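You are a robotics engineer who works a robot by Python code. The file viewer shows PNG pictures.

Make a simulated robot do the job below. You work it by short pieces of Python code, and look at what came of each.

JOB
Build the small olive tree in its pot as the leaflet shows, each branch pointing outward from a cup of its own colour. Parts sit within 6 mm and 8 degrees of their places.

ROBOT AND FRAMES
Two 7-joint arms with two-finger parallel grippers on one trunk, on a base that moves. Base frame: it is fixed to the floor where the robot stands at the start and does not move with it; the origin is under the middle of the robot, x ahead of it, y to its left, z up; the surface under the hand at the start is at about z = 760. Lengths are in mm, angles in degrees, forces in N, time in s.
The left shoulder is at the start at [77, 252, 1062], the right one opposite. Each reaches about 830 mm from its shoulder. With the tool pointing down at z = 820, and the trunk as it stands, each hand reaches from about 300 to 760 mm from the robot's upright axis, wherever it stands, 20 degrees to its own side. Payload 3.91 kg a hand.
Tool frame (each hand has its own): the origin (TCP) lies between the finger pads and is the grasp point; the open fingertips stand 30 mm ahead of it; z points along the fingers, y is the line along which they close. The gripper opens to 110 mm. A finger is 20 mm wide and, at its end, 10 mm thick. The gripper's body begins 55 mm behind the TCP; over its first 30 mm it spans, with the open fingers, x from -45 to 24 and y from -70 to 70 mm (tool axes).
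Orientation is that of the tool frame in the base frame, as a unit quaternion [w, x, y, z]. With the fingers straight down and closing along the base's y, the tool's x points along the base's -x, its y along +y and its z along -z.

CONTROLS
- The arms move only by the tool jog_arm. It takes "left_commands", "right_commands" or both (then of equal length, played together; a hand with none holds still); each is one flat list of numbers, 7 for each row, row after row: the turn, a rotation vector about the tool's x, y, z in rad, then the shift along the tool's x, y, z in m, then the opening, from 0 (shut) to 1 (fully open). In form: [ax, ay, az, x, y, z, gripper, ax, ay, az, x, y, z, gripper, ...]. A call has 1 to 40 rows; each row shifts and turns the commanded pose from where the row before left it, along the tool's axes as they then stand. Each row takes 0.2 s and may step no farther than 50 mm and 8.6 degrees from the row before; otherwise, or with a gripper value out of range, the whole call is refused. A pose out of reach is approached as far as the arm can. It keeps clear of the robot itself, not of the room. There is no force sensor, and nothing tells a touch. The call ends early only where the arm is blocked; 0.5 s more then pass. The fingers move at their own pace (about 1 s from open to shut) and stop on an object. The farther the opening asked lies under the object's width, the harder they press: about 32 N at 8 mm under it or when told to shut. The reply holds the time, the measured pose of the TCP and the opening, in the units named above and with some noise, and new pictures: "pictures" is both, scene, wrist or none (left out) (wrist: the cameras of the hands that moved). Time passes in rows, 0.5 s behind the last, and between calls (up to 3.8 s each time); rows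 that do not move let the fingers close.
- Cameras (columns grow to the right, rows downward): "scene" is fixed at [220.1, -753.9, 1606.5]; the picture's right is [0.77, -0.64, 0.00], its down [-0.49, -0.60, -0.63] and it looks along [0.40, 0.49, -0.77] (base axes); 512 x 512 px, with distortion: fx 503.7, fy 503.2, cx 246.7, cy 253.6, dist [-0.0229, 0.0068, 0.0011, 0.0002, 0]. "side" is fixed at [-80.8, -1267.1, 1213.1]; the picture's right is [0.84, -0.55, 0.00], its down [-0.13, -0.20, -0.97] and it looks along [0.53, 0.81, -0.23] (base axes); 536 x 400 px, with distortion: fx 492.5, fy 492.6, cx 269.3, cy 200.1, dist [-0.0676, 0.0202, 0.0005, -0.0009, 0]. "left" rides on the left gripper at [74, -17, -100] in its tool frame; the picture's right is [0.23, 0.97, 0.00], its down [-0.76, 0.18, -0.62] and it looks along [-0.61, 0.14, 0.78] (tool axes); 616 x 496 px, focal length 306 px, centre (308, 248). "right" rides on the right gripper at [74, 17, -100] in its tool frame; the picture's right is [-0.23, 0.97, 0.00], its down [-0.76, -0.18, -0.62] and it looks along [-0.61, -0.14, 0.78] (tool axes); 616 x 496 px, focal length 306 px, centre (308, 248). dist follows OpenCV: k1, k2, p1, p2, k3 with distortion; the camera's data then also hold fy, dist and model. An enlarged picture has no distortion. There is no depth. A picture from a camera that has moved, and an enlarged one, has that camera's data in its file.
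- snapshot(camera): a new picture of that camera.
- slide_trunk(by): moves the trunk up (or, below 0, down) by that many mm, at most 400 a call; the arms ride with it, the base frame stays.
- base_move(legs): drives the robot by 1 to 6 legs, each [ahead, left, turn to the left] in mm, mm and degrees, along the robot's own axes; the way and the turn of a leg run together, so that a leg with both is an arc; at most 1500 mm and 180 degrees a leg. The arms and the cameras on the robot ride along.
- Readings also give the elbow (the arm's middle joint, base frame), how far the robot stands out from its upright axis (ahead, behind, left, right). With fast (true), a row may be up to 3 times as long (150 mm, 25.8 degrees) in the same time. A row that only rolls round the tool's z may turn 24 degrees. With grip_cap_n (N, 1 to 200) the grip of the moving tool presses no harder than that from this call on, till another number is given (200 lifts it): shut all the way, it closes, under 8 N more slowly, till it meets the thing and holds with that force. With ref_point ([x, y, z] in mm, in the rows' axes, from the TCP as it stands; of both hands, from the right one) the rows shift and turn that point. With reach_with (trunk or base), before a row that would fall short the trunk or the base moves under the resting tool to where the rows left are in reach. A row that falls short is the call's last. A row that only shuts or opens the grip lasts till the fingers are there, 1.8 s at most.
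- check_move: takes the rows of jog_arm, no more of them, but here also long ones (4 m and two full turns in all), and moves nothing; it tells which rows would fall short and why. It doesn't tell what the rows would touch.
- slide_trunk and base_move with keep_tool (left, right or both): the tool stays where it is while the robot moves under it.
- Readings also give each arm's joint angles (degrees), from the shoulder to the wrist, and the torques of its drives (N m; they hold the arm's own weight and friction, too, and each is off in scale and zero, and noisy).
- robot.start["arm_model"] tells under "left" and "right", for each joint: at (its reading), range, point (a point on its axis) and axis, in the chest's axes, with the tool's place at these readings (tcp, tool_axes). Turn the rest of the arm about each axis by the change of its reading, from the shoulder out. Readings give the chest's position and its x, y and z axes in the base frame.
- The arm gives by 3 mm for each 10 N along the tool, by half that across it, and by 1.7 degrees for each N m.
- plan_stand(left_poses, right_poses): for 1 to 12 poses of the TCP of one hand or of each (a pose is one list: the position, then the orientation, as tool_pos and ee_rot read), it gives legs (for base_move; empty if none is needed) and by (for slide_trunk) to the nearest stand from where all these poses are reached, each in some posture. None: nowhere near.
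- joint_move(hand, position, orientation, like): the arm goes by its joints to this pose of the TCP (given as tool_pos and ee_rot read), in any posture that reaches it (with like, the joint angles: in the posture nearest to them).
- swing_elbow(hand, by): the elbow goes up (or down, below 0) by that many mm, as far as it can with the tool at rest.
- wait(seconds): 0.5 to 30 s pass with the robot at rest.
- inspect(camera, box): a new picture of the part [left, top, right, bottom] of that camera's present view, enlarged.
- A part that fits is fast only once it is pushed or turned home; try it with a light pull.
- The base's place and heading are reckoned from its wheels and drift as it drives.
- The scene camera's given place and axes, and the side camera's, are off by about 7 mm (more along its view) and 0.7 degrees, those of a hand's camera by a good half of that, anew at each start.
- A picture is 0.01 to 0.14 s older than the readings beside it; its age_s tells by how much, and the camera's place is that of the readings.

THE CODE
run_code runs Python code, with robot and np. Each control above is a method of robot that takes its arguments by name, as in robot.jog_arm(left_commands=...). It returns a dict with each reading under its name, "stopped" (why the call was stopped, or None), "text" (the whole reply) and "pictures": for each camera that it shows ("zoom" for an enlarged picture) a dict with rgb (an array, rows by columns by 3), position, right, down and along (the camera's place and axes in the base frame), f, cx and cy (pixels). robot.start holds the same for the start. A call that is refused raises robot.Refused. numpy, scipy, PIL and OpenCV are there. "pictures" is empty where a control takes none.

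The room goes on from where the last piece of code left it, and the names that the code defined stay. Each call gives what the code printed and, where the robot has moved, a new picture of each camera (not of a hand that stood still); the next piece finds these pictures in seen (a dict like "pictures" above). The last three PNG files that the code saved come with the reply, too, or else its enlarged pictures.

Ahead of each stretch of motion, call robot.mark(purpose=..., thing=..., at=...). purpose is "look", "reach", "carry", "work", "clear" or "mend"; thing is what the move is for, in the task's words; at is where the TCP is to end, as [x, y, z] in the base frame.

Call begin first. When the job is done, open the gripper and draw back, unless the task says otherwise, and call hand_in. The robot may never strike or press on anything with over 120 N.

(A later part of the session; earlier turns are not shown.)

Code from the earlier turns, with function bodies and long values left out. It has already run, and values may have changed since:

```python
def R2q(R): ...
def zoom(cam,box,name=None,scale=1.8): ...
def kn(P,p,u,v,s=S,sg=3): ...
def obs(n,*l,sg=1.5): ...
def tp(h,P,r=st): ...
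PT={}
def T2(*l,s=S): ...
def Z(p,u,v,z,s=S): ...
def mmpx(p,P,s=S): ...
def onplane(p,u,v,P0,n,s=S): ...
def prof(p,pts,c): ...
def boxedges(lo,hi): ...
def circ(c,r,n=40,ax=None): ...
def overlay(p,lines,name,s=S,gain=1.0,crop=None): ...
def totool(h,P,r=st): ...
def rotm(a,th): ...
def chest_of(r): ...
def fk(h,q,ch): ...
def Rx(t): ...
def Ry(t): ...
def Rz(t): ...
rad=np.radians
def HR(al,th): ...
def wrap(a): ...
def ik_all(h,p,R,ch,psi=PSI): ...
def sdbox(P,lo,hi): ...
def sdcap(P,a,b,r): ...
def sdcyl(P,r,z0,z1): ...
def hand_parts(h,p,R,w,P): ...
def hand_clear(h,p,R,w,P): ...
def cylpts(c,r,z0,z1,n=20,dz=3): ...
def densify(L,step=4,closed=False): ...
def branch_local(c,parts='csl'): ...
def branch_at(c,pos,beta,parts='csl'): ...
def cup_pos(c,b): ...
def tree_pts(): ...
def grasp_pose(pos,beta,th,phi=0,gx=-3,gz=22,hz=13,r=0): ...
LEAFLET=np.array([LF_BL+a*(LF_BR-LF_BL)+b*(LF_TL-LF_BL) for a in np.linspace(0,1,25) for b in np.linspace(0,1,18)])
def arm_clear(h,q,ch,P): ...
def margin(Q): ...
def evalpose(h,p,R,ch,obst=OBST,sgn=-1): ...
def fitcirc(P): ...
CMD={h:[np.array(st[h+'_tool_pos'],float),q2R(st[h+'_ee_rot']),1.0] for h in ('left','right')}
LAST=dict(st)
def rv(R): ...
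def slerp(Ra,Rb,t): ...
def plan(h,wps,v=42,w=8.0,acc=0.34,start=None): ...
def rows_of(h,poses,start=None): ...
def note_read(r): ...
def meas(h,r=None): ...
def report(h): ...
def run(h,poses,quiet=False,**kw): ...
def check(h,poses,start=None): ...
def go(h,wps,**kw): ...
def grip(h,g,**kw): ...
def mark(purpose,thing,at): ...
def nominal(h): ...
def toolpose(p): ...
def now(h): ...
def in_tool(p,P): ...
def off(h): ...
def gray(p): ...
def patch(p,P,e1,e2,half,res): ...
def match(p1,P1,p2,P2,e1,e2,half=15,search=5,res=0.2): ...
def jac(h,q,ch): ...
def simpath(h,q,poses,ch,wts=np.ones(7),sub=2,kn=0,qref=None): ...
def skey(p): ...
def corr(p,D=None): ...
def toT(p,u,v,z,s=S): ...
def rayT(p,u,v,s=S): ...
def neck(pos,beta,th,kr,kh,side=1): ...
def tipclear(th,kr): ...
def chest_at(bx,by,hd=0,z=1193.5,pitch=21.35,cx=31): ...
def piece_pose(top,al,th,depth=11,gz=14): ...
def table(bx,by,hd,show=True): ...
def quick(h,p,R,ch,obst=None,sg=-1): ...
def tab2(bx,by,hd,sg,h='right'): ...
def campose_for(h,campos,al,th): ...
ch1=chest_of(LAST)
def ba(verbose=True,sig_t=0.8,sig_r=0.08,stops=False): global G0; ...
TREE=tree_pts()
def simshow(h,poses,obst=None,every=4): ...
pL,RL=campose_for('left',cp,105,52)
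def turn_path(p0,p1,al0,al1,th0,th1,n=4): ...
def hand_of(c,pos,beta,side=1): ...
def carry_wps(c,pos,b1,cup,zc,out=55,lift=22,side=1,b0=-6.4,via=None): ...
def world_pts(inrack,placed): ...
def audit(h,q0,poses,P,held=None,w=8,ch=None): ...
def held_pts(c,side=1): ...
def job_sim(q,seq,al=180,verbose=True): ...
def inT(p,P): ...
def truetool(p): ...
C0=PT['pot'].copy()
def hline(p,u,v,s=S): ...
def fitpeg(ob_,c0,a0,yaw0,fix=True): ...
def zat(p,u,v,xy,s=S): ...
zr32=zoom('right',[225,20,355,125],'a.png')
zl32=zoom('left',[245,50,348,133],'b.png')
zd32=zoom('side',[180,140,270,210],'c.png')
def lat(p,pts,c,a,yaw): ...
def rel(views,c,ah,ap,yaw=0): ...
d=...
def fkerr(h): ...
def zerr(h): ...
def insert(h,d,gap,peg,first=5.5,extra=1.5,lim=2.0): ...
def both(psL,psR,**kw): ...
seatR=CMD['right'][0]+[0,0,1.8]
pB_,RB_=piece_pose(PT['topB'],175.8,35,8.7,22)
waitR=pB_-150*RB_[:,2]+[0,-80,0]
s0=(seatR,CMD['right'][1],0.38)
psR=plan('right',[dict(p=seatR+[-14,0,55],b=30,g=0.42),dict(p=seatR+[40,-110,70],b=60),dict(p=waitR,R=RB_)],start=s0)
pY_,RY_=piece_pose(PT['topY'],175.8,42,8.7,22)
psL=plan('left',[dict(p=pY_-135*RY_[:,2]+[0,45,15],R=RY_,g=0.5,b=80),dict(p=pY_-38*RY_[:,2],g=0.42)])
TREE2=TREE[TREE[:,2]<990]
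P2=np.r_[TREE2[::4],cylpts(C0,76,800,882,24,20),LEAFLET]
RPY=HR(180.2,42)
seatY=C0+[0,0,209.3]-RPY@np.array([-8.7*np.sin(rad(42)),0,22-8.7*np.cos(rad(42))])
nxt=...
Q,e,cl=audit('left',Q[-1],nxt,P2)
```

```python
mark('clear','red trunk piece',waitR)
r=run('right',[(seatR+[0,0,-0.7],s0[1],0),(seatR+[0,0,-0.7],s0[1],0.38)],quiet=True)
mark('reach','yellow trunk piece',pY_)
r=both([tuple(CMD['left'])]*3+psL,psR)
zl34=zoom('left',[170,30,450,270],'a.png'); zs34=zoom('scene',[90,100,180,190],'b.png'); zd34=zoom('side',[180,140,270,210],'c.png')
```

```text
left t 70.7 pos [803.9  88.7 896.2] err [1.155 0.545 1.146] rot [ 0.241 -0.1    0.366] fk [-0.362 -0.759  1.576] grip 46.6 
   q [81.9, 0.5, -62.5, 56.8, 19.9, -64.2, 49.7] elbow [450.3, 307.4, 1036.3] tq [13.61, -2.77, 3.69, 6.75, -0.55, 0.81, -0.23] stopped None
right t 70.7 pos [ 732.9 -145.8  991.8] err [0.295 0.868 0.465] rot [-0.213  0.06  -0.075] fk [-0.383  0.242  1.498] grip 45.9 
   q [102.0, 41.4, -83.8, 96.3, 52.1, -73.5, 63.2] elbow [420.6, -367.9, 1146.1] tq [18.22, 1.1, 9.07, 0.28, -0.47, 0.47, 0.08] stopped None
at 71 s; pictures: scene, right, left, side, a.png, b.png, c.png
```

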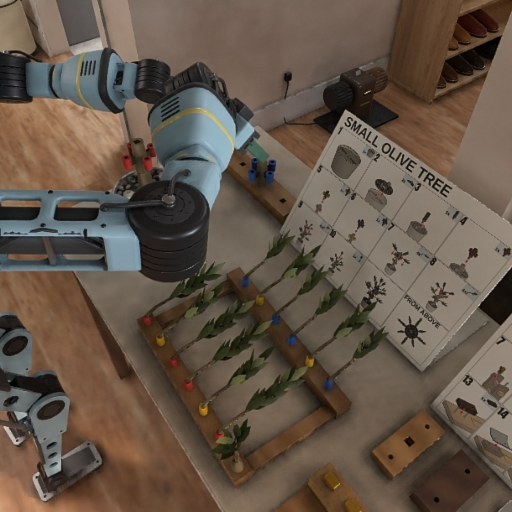

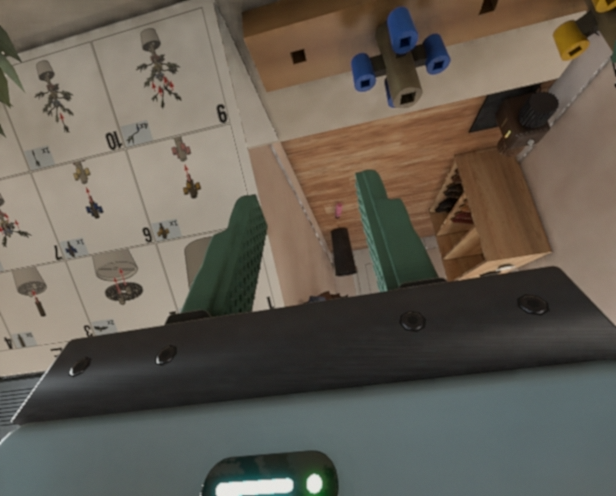

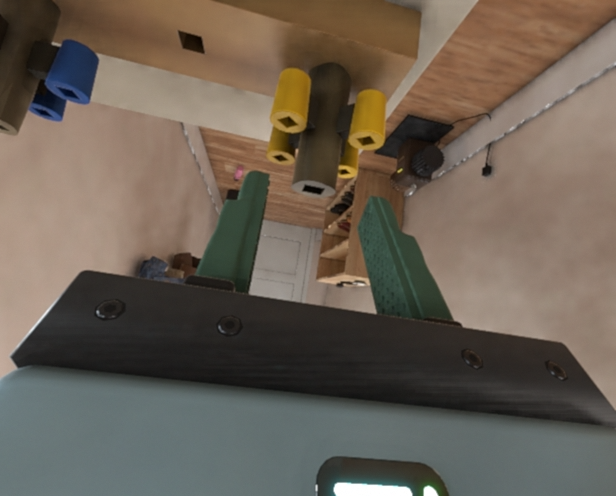

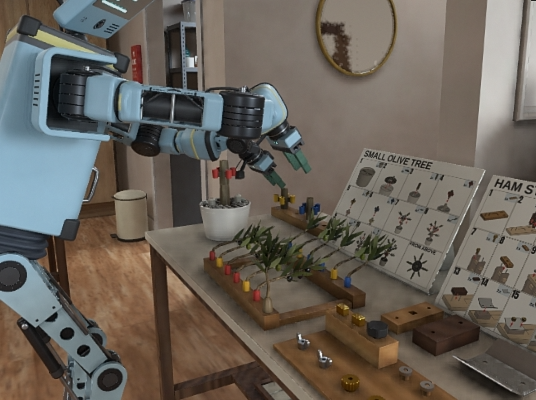

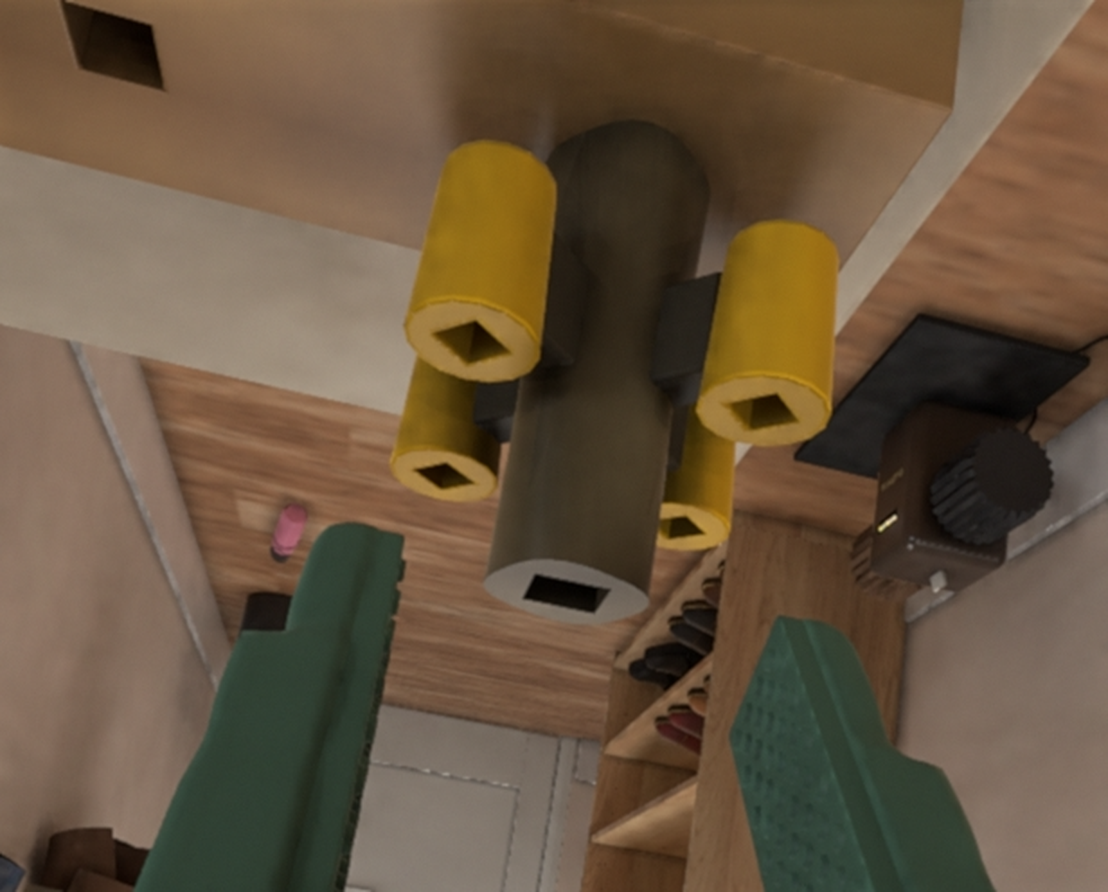

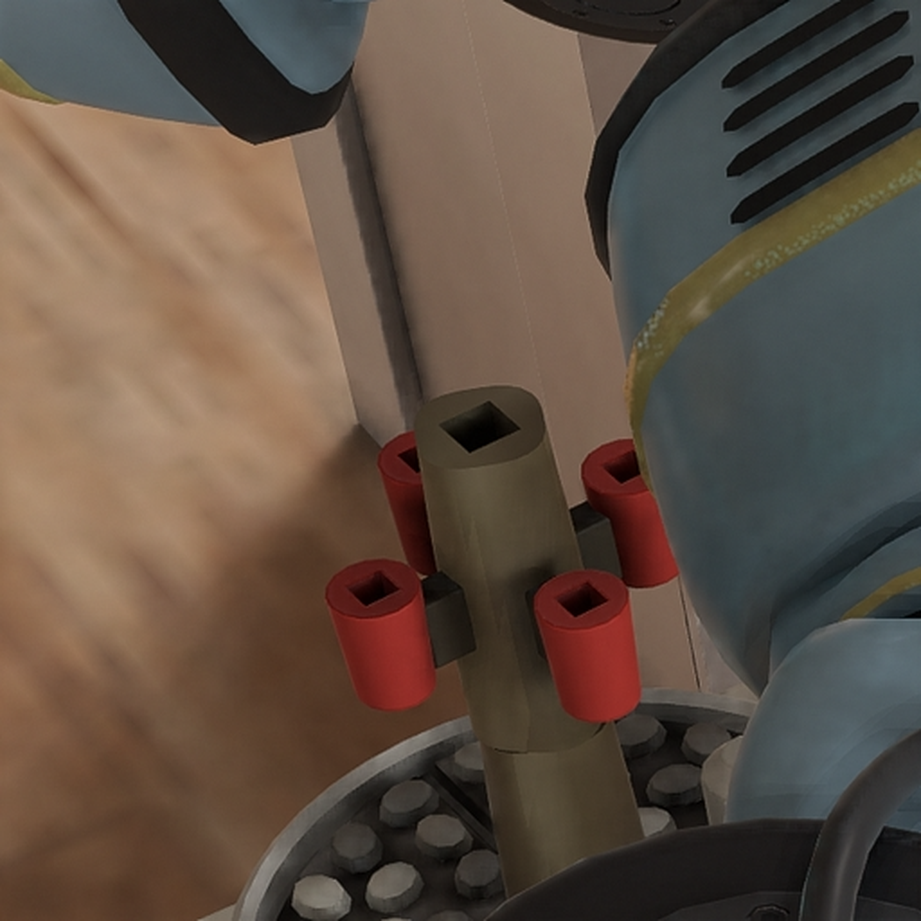

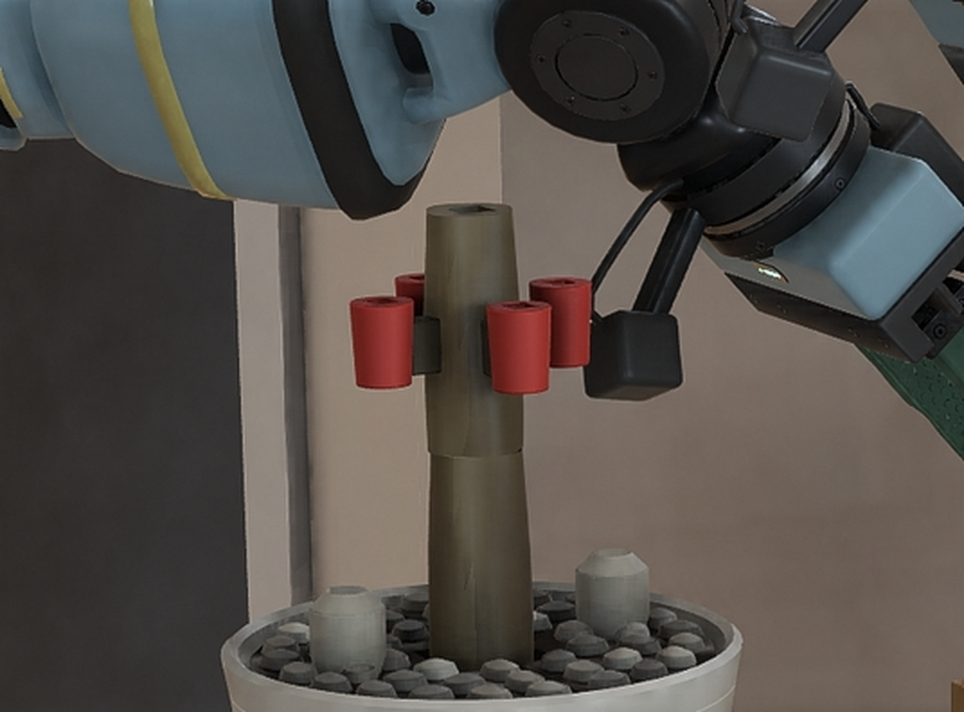

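```python
obs('topY',(zl34,566,593)); obs('cY225',(zl34,472,342)); obs('cY135',(zl34,763,411)); obs('cY315',(zl34,444,476))
obs('tR',(zs34,480,427),(zd34,470,210)); obs('R180',(zs34,373,588),(zd34,380,301)); obs('R270',(zs34,581,600),(zd34,519,306)); obs('R0',(zs34,624,467),(zd34,560,283))
kn(in_tool(zl34,[10,23.3,30]),zl34,779,617,sg=4); kn(in_tool(zl34,[-10,23.3,30]),zl34,729,737,sg=4); kn(in_tool(zl34,[10,-23.3,30]),zl34,404,537,sg=4)
sd=ba(verbose=True)
for n in ('pot','tT','tR','R180','R270','R0'): print(n,PT[n].round(2),(PT[n]-PT['pot']).round(2))
k=inT(zl34,PT['topY']); print('true-cmd',truetool(zl34)[0]-CMD['left'][0],'top in tool',k)
wantY=np.array([-8.7*np.sin(rad(42)),0,22.3-8.7*np.cos(rad(42))])
p,R=CMD['left'][0].copy(),CMD['left'][1]
ps=plan('left',[dict(p=p+R@(k-wantY),g=0.33)],v=25)
r=run('left',ps+[(ps[-1][0],ps[-1][1],0)])
zl35=zoom('left',[170,30,450,270],'a.png')
```

```text
rms 0.65 drift [ 0.03 -2.08 -0.27]
scene [ 0.83 -0.48  0.49 12.39 -1.95 17.67] +- [0.09 0.09 0.08 1.79 1.81 1.4 ]
side [ 0.15 -0.62  0.29  4.12  4.84 -0.57] +- [0.07 0.07 0.07 1.95 1.83 2.05]
left [ 0.12  0.41  0.12 -4.97 -0.28  2.98] +- [0.08 0.08 0.07 0.27 0.28 0.41]
right [ 0.05  0.02 -0.1  -0.33  0.45  2.12] +- [0.09 0.08 0.08 0.34 0.33 0.5 ]
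  big pot side 428 375 [ 3.5 -0.3]
  big knobA scene 209 492 [-2.7  0. ]
  big cR270 right 256 777 [0.  2.7]
  big cR90 side 596 391 [2.9 0.1]
  big kFar right 716 419 [2.7 2.3]
  big kNear side 301 286 [-2.9 -0.1]
pot [573.85   3.66 849.61] [0. 0. 0.]
tT [574.02   3.77 919.26] [ 0.17  0.1  69.65]
tR [573.88   3.65 989.09] [  0.03  -0.01 139.48]
R180 [544.71   3.56 965.46] [-29.14  -0.1  115.85]
R270 [573.68 -25.45 965.3 ] [ -0.17 -29.11 115.69]
R0 [602.42   4.2  965.  ] [ 28.57   0.54 115.39]
true-cmd [-0.646 -0.548  0.871] top in tool [-5.698  0.478 54.751]
left t 72.5 pos [828.4  87.  867.1] err [-0.259  0.269  1.049] rot [-0.035  0.017  0.135] fk [-0.616 -1.138  2.663] grip 22.7 
   q [83.7, -5.8, -61.8, 39.5, 20.7, -53.8, 45.8] elbow [452.4, 273.5, 1046.8] tq [13.25, -3.22, 2.54, 6.63, -0.06, 0.61, -0.21] stopped None
at 73 s; pictures: scene, left, side, a.png
```

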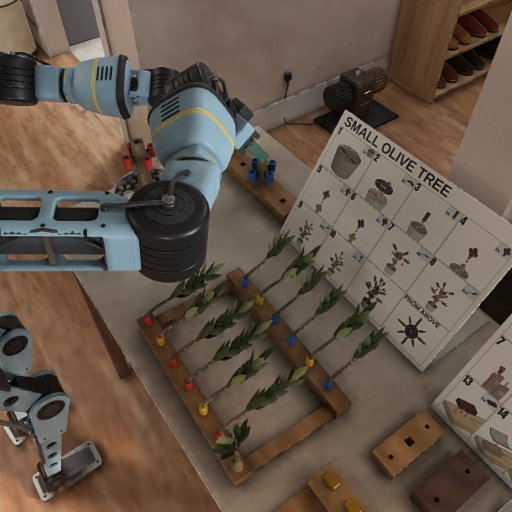

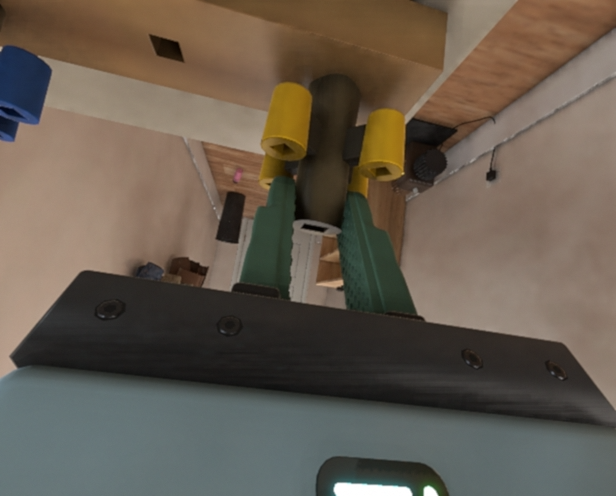

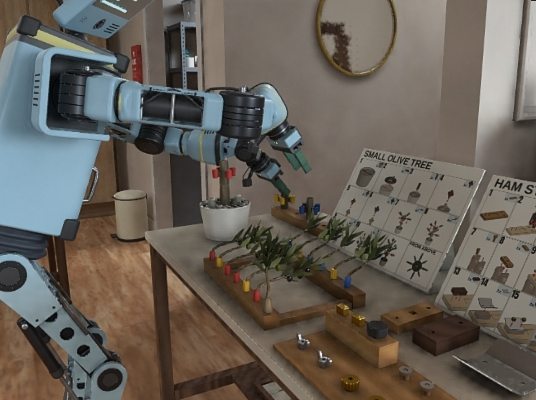

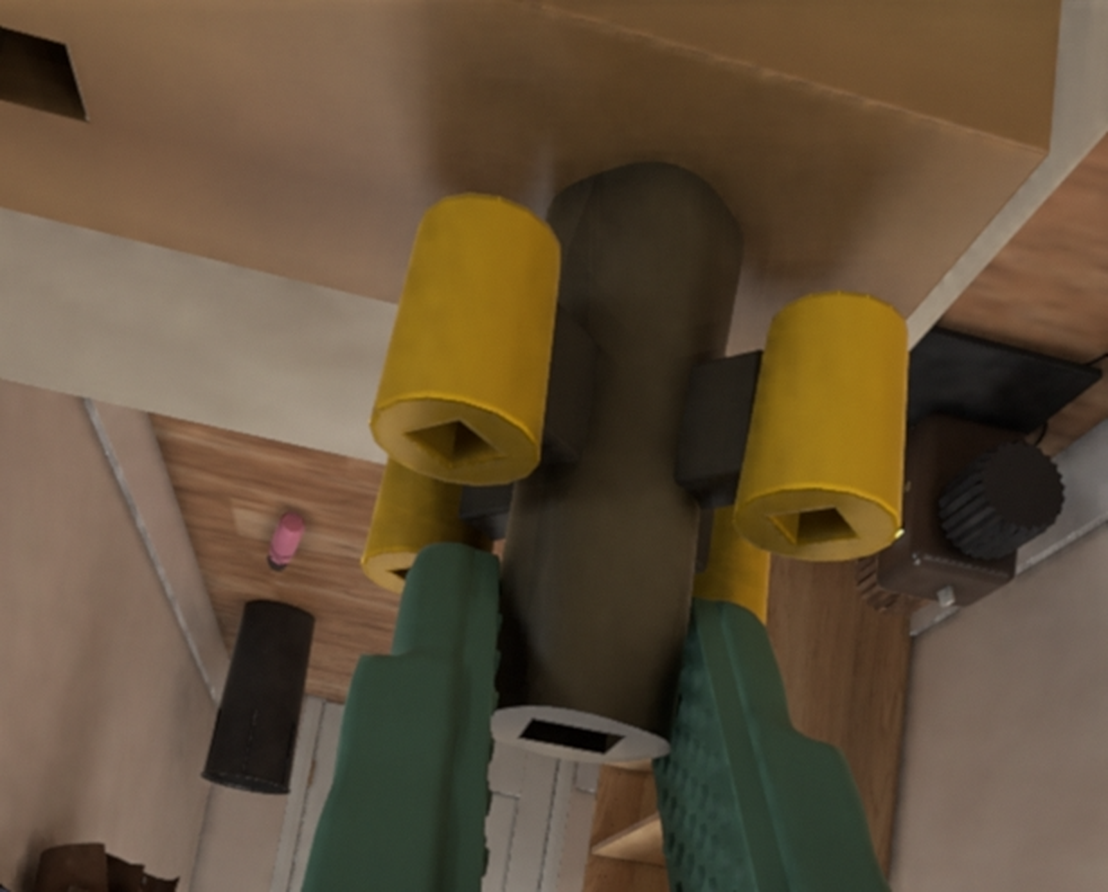

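```python
p=CMD['left'][0].copy()
seatY=PT['tR']+[0,0,69.8]-RPY@wantY-[-0.3,-0.4,1.0]
mark('carry','yellow trunk piece',seatY)
ps=plan('left',[dict(p=p+[0,0,30],b=0,v=22),dict(p=p+[-20,5,215],b=100),dict(p=seatY+[0,0,80],R=RPY,b=42),dict(p=seatY+[0,0,28.5])])
t=check('left',ps)
if 'every row' in t: r=run('left',ps)
zl36=zoom('left',[265,35,395,140],'a.png'); zs36=zoom('scene',[90,90,176,176],'b.png'); zd36=zoom('side',[180,120,270,190],'c.png')
```

```text
every row is in reach
left t 76.2 pos [ 559.7    3.2 1095.6] err [ 0.443 -0.797  1.336] rot [-0.082  0.056  0.014] fk [-0.267  0.021  3.089] grip 22.7 
   q [106.6, -0.3, -77.5, 106.4, 45.6, -110.5, 93.0] elbow [486.8, 299.4, 1168.3] tq [10.86, 0.46, 5.36, 1.24, -0.75, 0.27, -0.27] stopped None
at 76 s; pictures: scene, left, side, a.png, b.png, c.png
```

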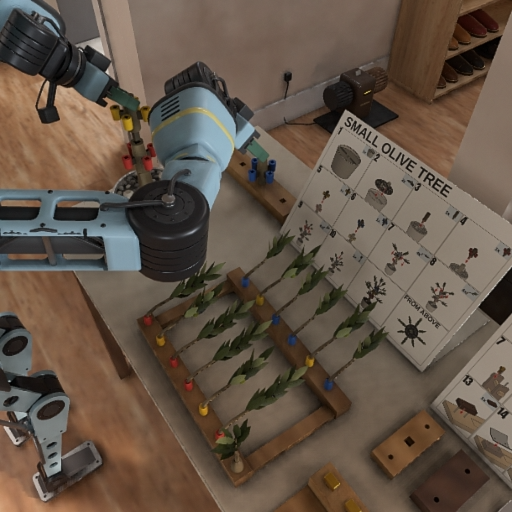

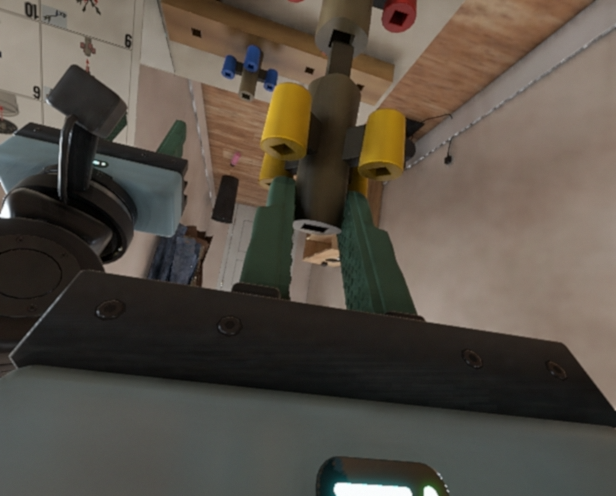

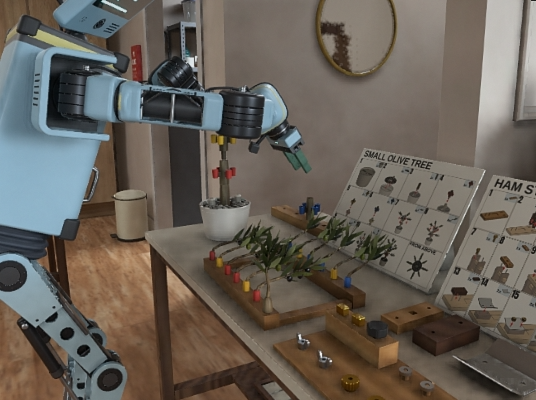

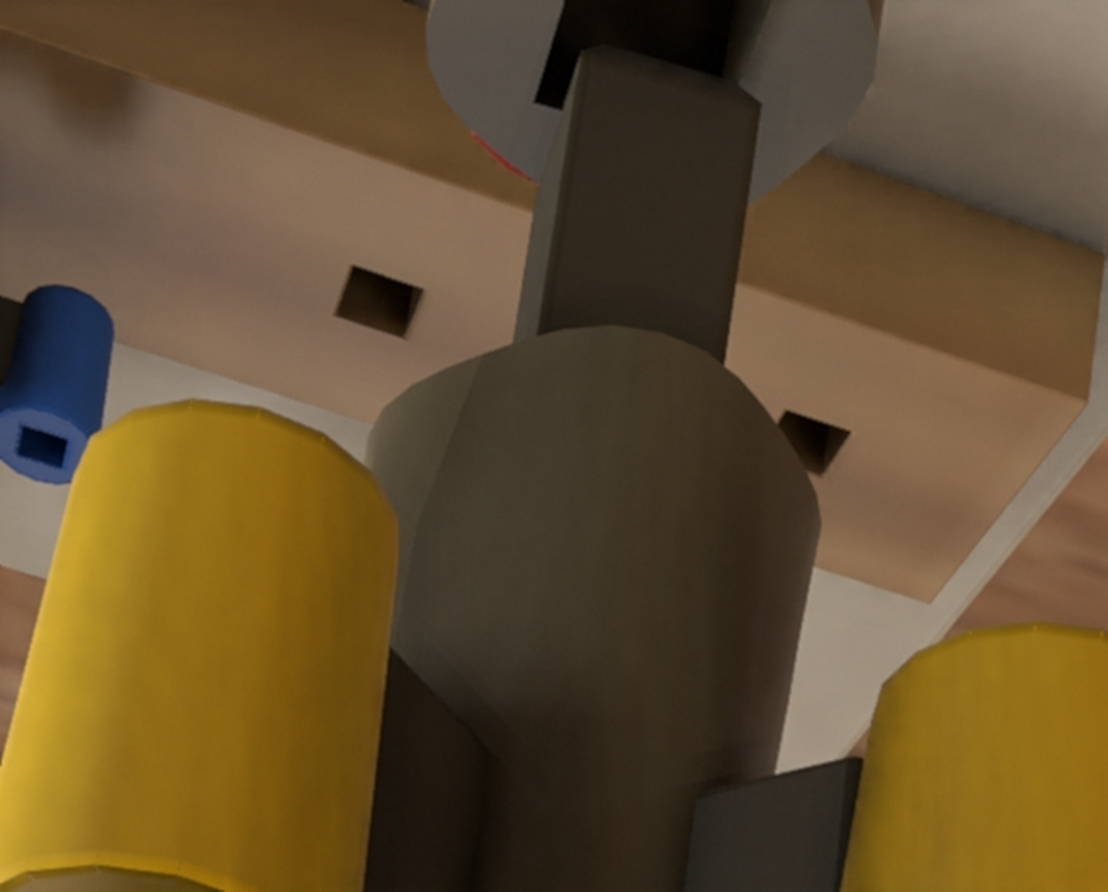

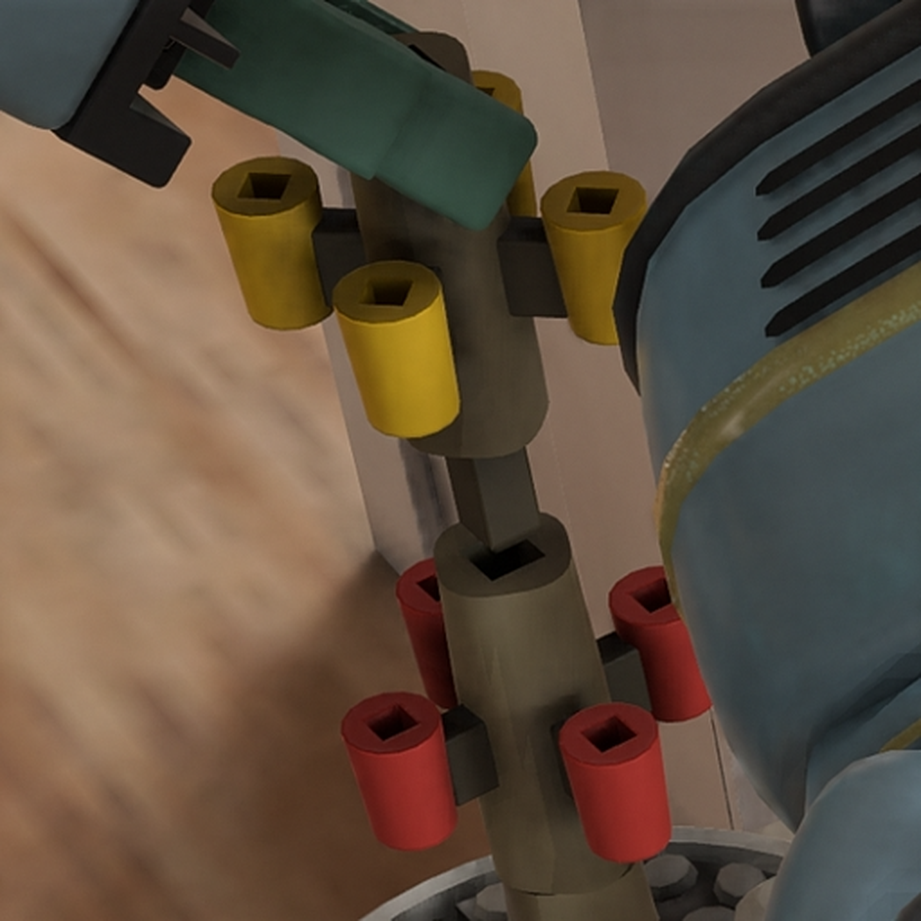

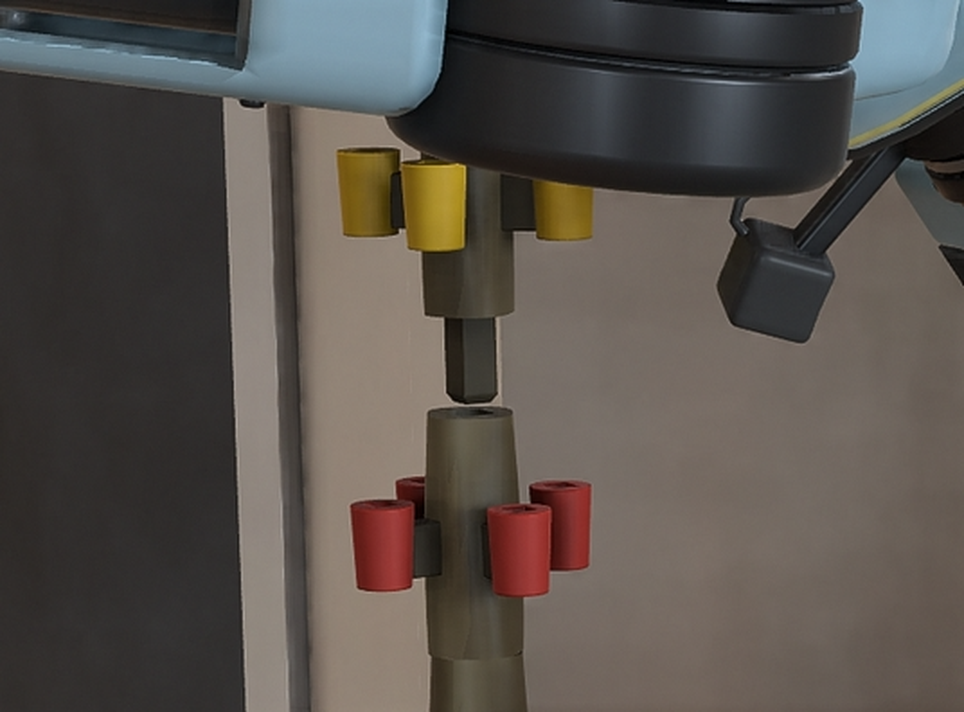

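```python
zl37=zoom('left',[285,0,395,88],'a.png')
```

```text
at 76 s; pictures: a.png
```

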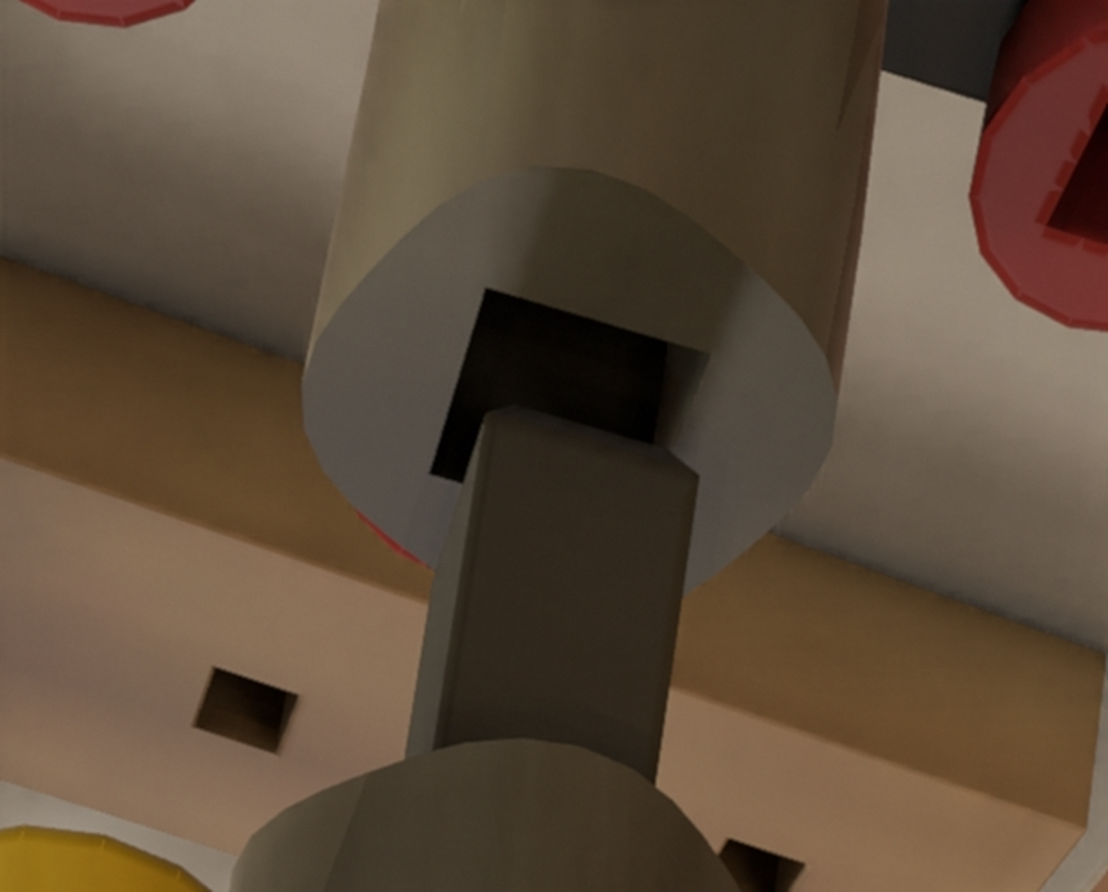

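```python
d=rel([(zl37,[(486,288,(-1,-1)),(709,352,(-1,1)),(429,473,(1,-1))],[(484,425,(-1,-1)),(699,479,(-1,1)),(448,520,(1,-1))],1),
       (zs36,[(469,556,(-1,1)),(544,555,(1,-1)),(493,580,(-1,-1))],[(459,515,(-1,1)),(538,508,(1,-1))],1),
       (zd36,[(470,412,(0,0))],[(446.5,385,(-1,1)),(497.5,385,(1,-1))],0.7)],PT['tR'],5.6,5.25)
gap=zat(zd36,470,318,PT['tR'][:2]+[-6,-11])-zat(zd36,470,412,PT['tR'][:2]); print(gap)
if np.abs(d).max()<2.5: insert('left',d,gap,24)
zs38=zoom('scene',[90,90,176,176],'b.png'); zd38=zoom('side',[180,120,270,190],'c.png')
```

```text
left n [-0.14  0.99] hole [-0.31 -0.13 -0.36] peg [0.35 0.7  0.62]
scene n [-0.91  0.41] hole [-1.29  0.22 -0.06] peg [-0.7  -0.94]
side n [-0.89  0.46] hole [0.02] peg [-0.53 -1.02]
peg - hole [1.07 0.98] res [-0.01 -0.13  0.2 ]
28.869651175378863
left t 77.4 pos [ 557.7    3.7 1084.2] err [-0.487  0.685  0.306] rot [-0.082  0.056  0.014] fk [-1.205  0.057  0.41 ] grip 22.7 
   q [111.9, 0.6, -83.5, 106.8, 50.5, -105.4, 98.3] elbow [486.8, 304.3, 1190.8] tq [11.04, 0.32, 6.08, 1.05, -0.85, -0.03, -0.25] stopped None
lag -2.27
left t 78.8 pos [ 556.7    3.9 1067.3] err [-1.487  0.885  3.406] rot [-0.016 -0.198  0.162] fk [-1.383 -0.647  3.635] grip 22.7 
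   q [113.2, 0.8, -87.5, 107.0, 51.1, -102.2, 101.1] elbow [487.2, 309.2, 1197.9] tq [9.56, 0.52, 4.87, 0.59, -0.04, 0.35, -0.13] stopped None
lag at seat 0.93
at 79 s; pictures: scene, left, side, b.png, c.png
```

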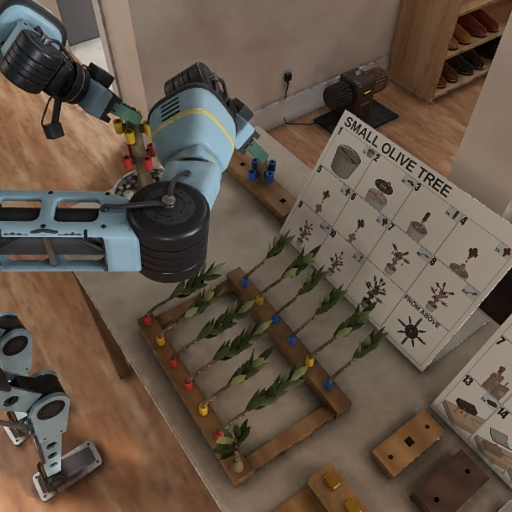

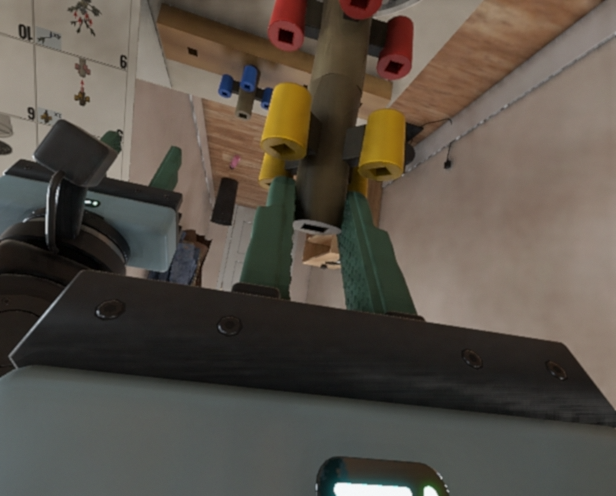

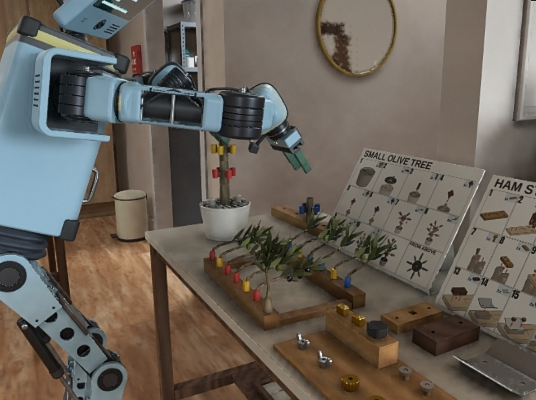

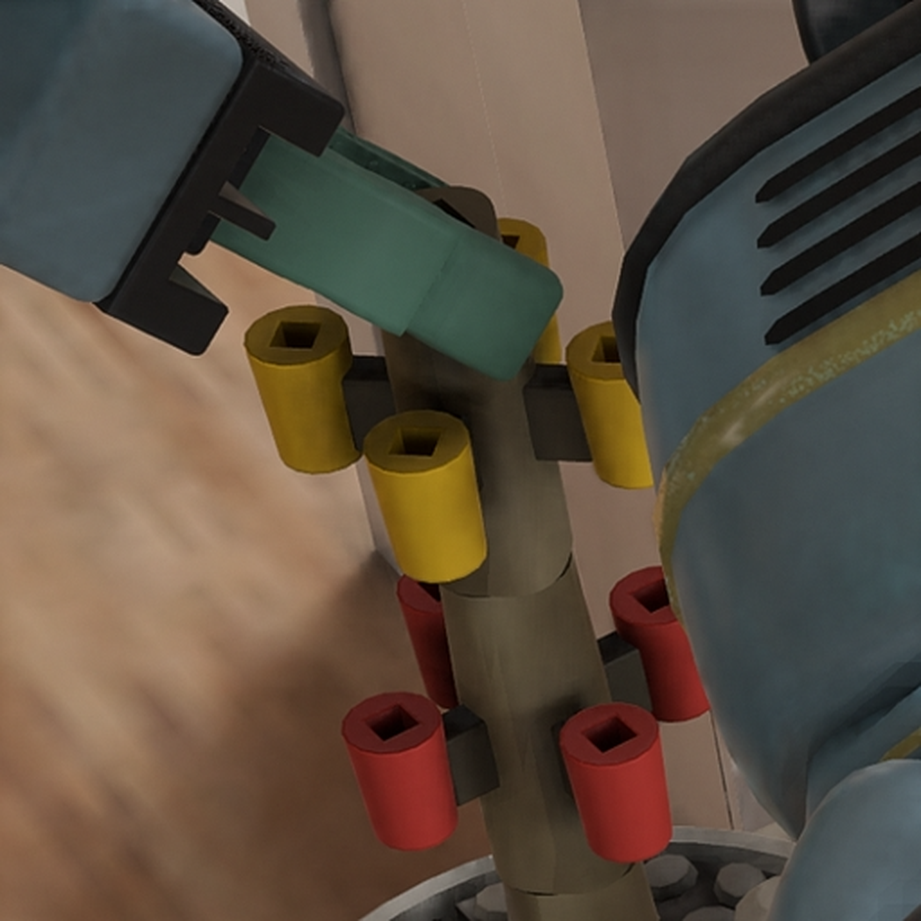

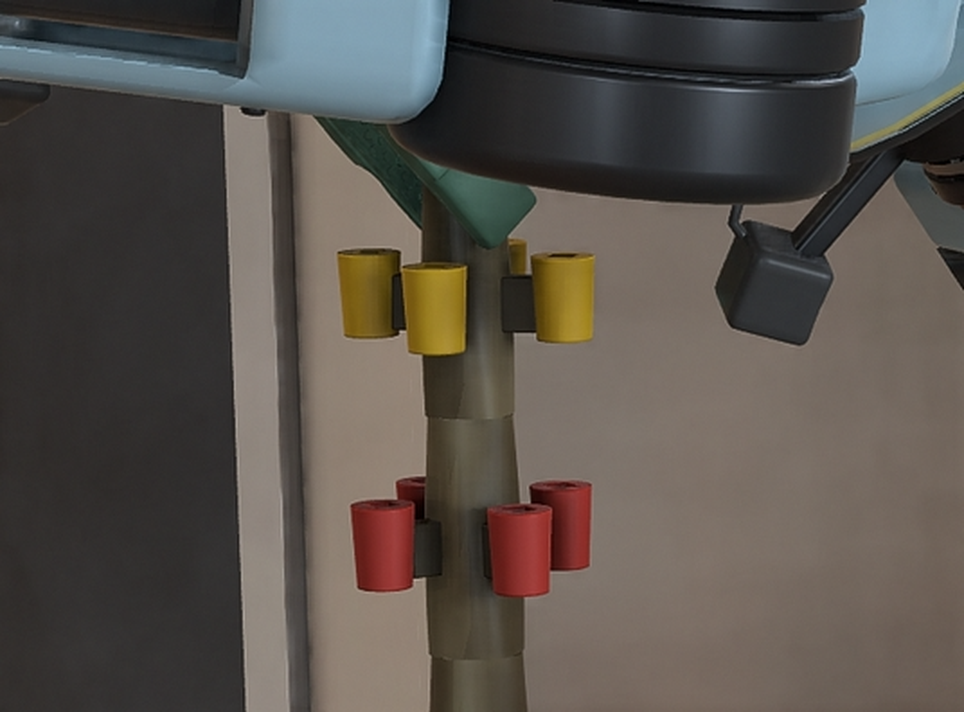

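```python
print(LAST['chest position'],LAST['chest axes'])
seatY=CMD['left'][0]+[0,0,2.0]; Ry_=CMD['left'][1]
mark('clear','yellow trunk piece',pL)
r=run('left',[(seatY,Ry_,0),(seatY,Ry_,0.36)],quiet=True)
psL=plan('left',[dict(p=seatY+[-32,0,45],b=25,g=0.45),dict(p=seatY+[-60,150,75],R=HR(150,46),b=80,g=0.8),dict(p=pL,R=RL,g=1.0)])
psR=plan('right',[dict(p=pB_-95*RB_[:,2]+[0,-12,0],b=45),dict(p=pB_-38*RB_[:,2],g=0.38)])
P2=np.r_[TREE[TREE[:,2]<1060][::4],cylpts(C0,76,800,882,24,20),LEAFLET]
for h,ps in (('right',psR),('left',psL)):
    Q,e,cl=audit(h,LAST[h+'_joint angles'],ps,P2); print(h,len(ps),e.max(0).round(1),cl[2:].min(0).round(0),Q[-1].round(0),fk(h,Q[-1],ch1)[2][[3,5]].round(0).tolist())
t1=check('right',psR); t2=check('left',psL)
mark('reach','blue trunk piece',pB_)
if 'every row' in t1 and 'every row' in t2: r=both(psL,[tuple(CMD['right'])]*4+psR)
zr40=zoom('right',[170,30,450,270],'a.png'); zl40=zoom('left',[210,80,370,209],'b.png'); zd40=zoom('side',[180,120,270,190],'c.png')
```

```text
[134.8, 78.4, 1192.6] [[0.9307, 0.0016, -0.3658], [-0.0017, 1.0, -0.0001], [0.3658, 0.0007, 0.9307]]
right 7 [0. 0.] [42. 12. 99.] [ 96.  22. -87.  69.  47. -63.  62.] [[463.0, -270.0, 1103.0], [688.0, -63.0, 1055.0]]
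left 14 [0. 0.] [ 35. 181.  99.] [ 99.  79. -61. 125. 123. -59. -32.] [[244.0, 652.0, 1181.0], [469.0, 457.0, 1263.0]]
every row is in reach
every row is in reach
left t 82.7 pos [ 506.4  311.9 1147.3] err [-1.178 -0.703  0.974] rot [-0.27  -0.148 -0.032] fk [-1.305 -1.239  2.198] grip 107.6 
   q [109.9, 79.8, -73.5, 125.6, 125.4, -56.7, -33.8] elbow [237.3, 653.9, 1194.1] tq [6.32, 0.44, 5.31, -0.8, 0.62, 0.73, -0.29] stopped None
right t 82.7 pos [795.9 -69.9 899.6] err [-0.773  1.473  0.01 ] rot [-0.035  0.054 -0.259] fk [-0.169  0.954  0.905] grip 41.6 
   q [95.7, 21.8, -86.9, 69.3, 46.7, -62.9, 61.9] elbow [462.5, -268.1, 1102.1] tq [21.16, 0.74, 7.87, 1.04, -0.41, 0.42, 0.11] stopped None
at 83 s; pictures: scene, right, left, side, a.png, b.png, c.png
```

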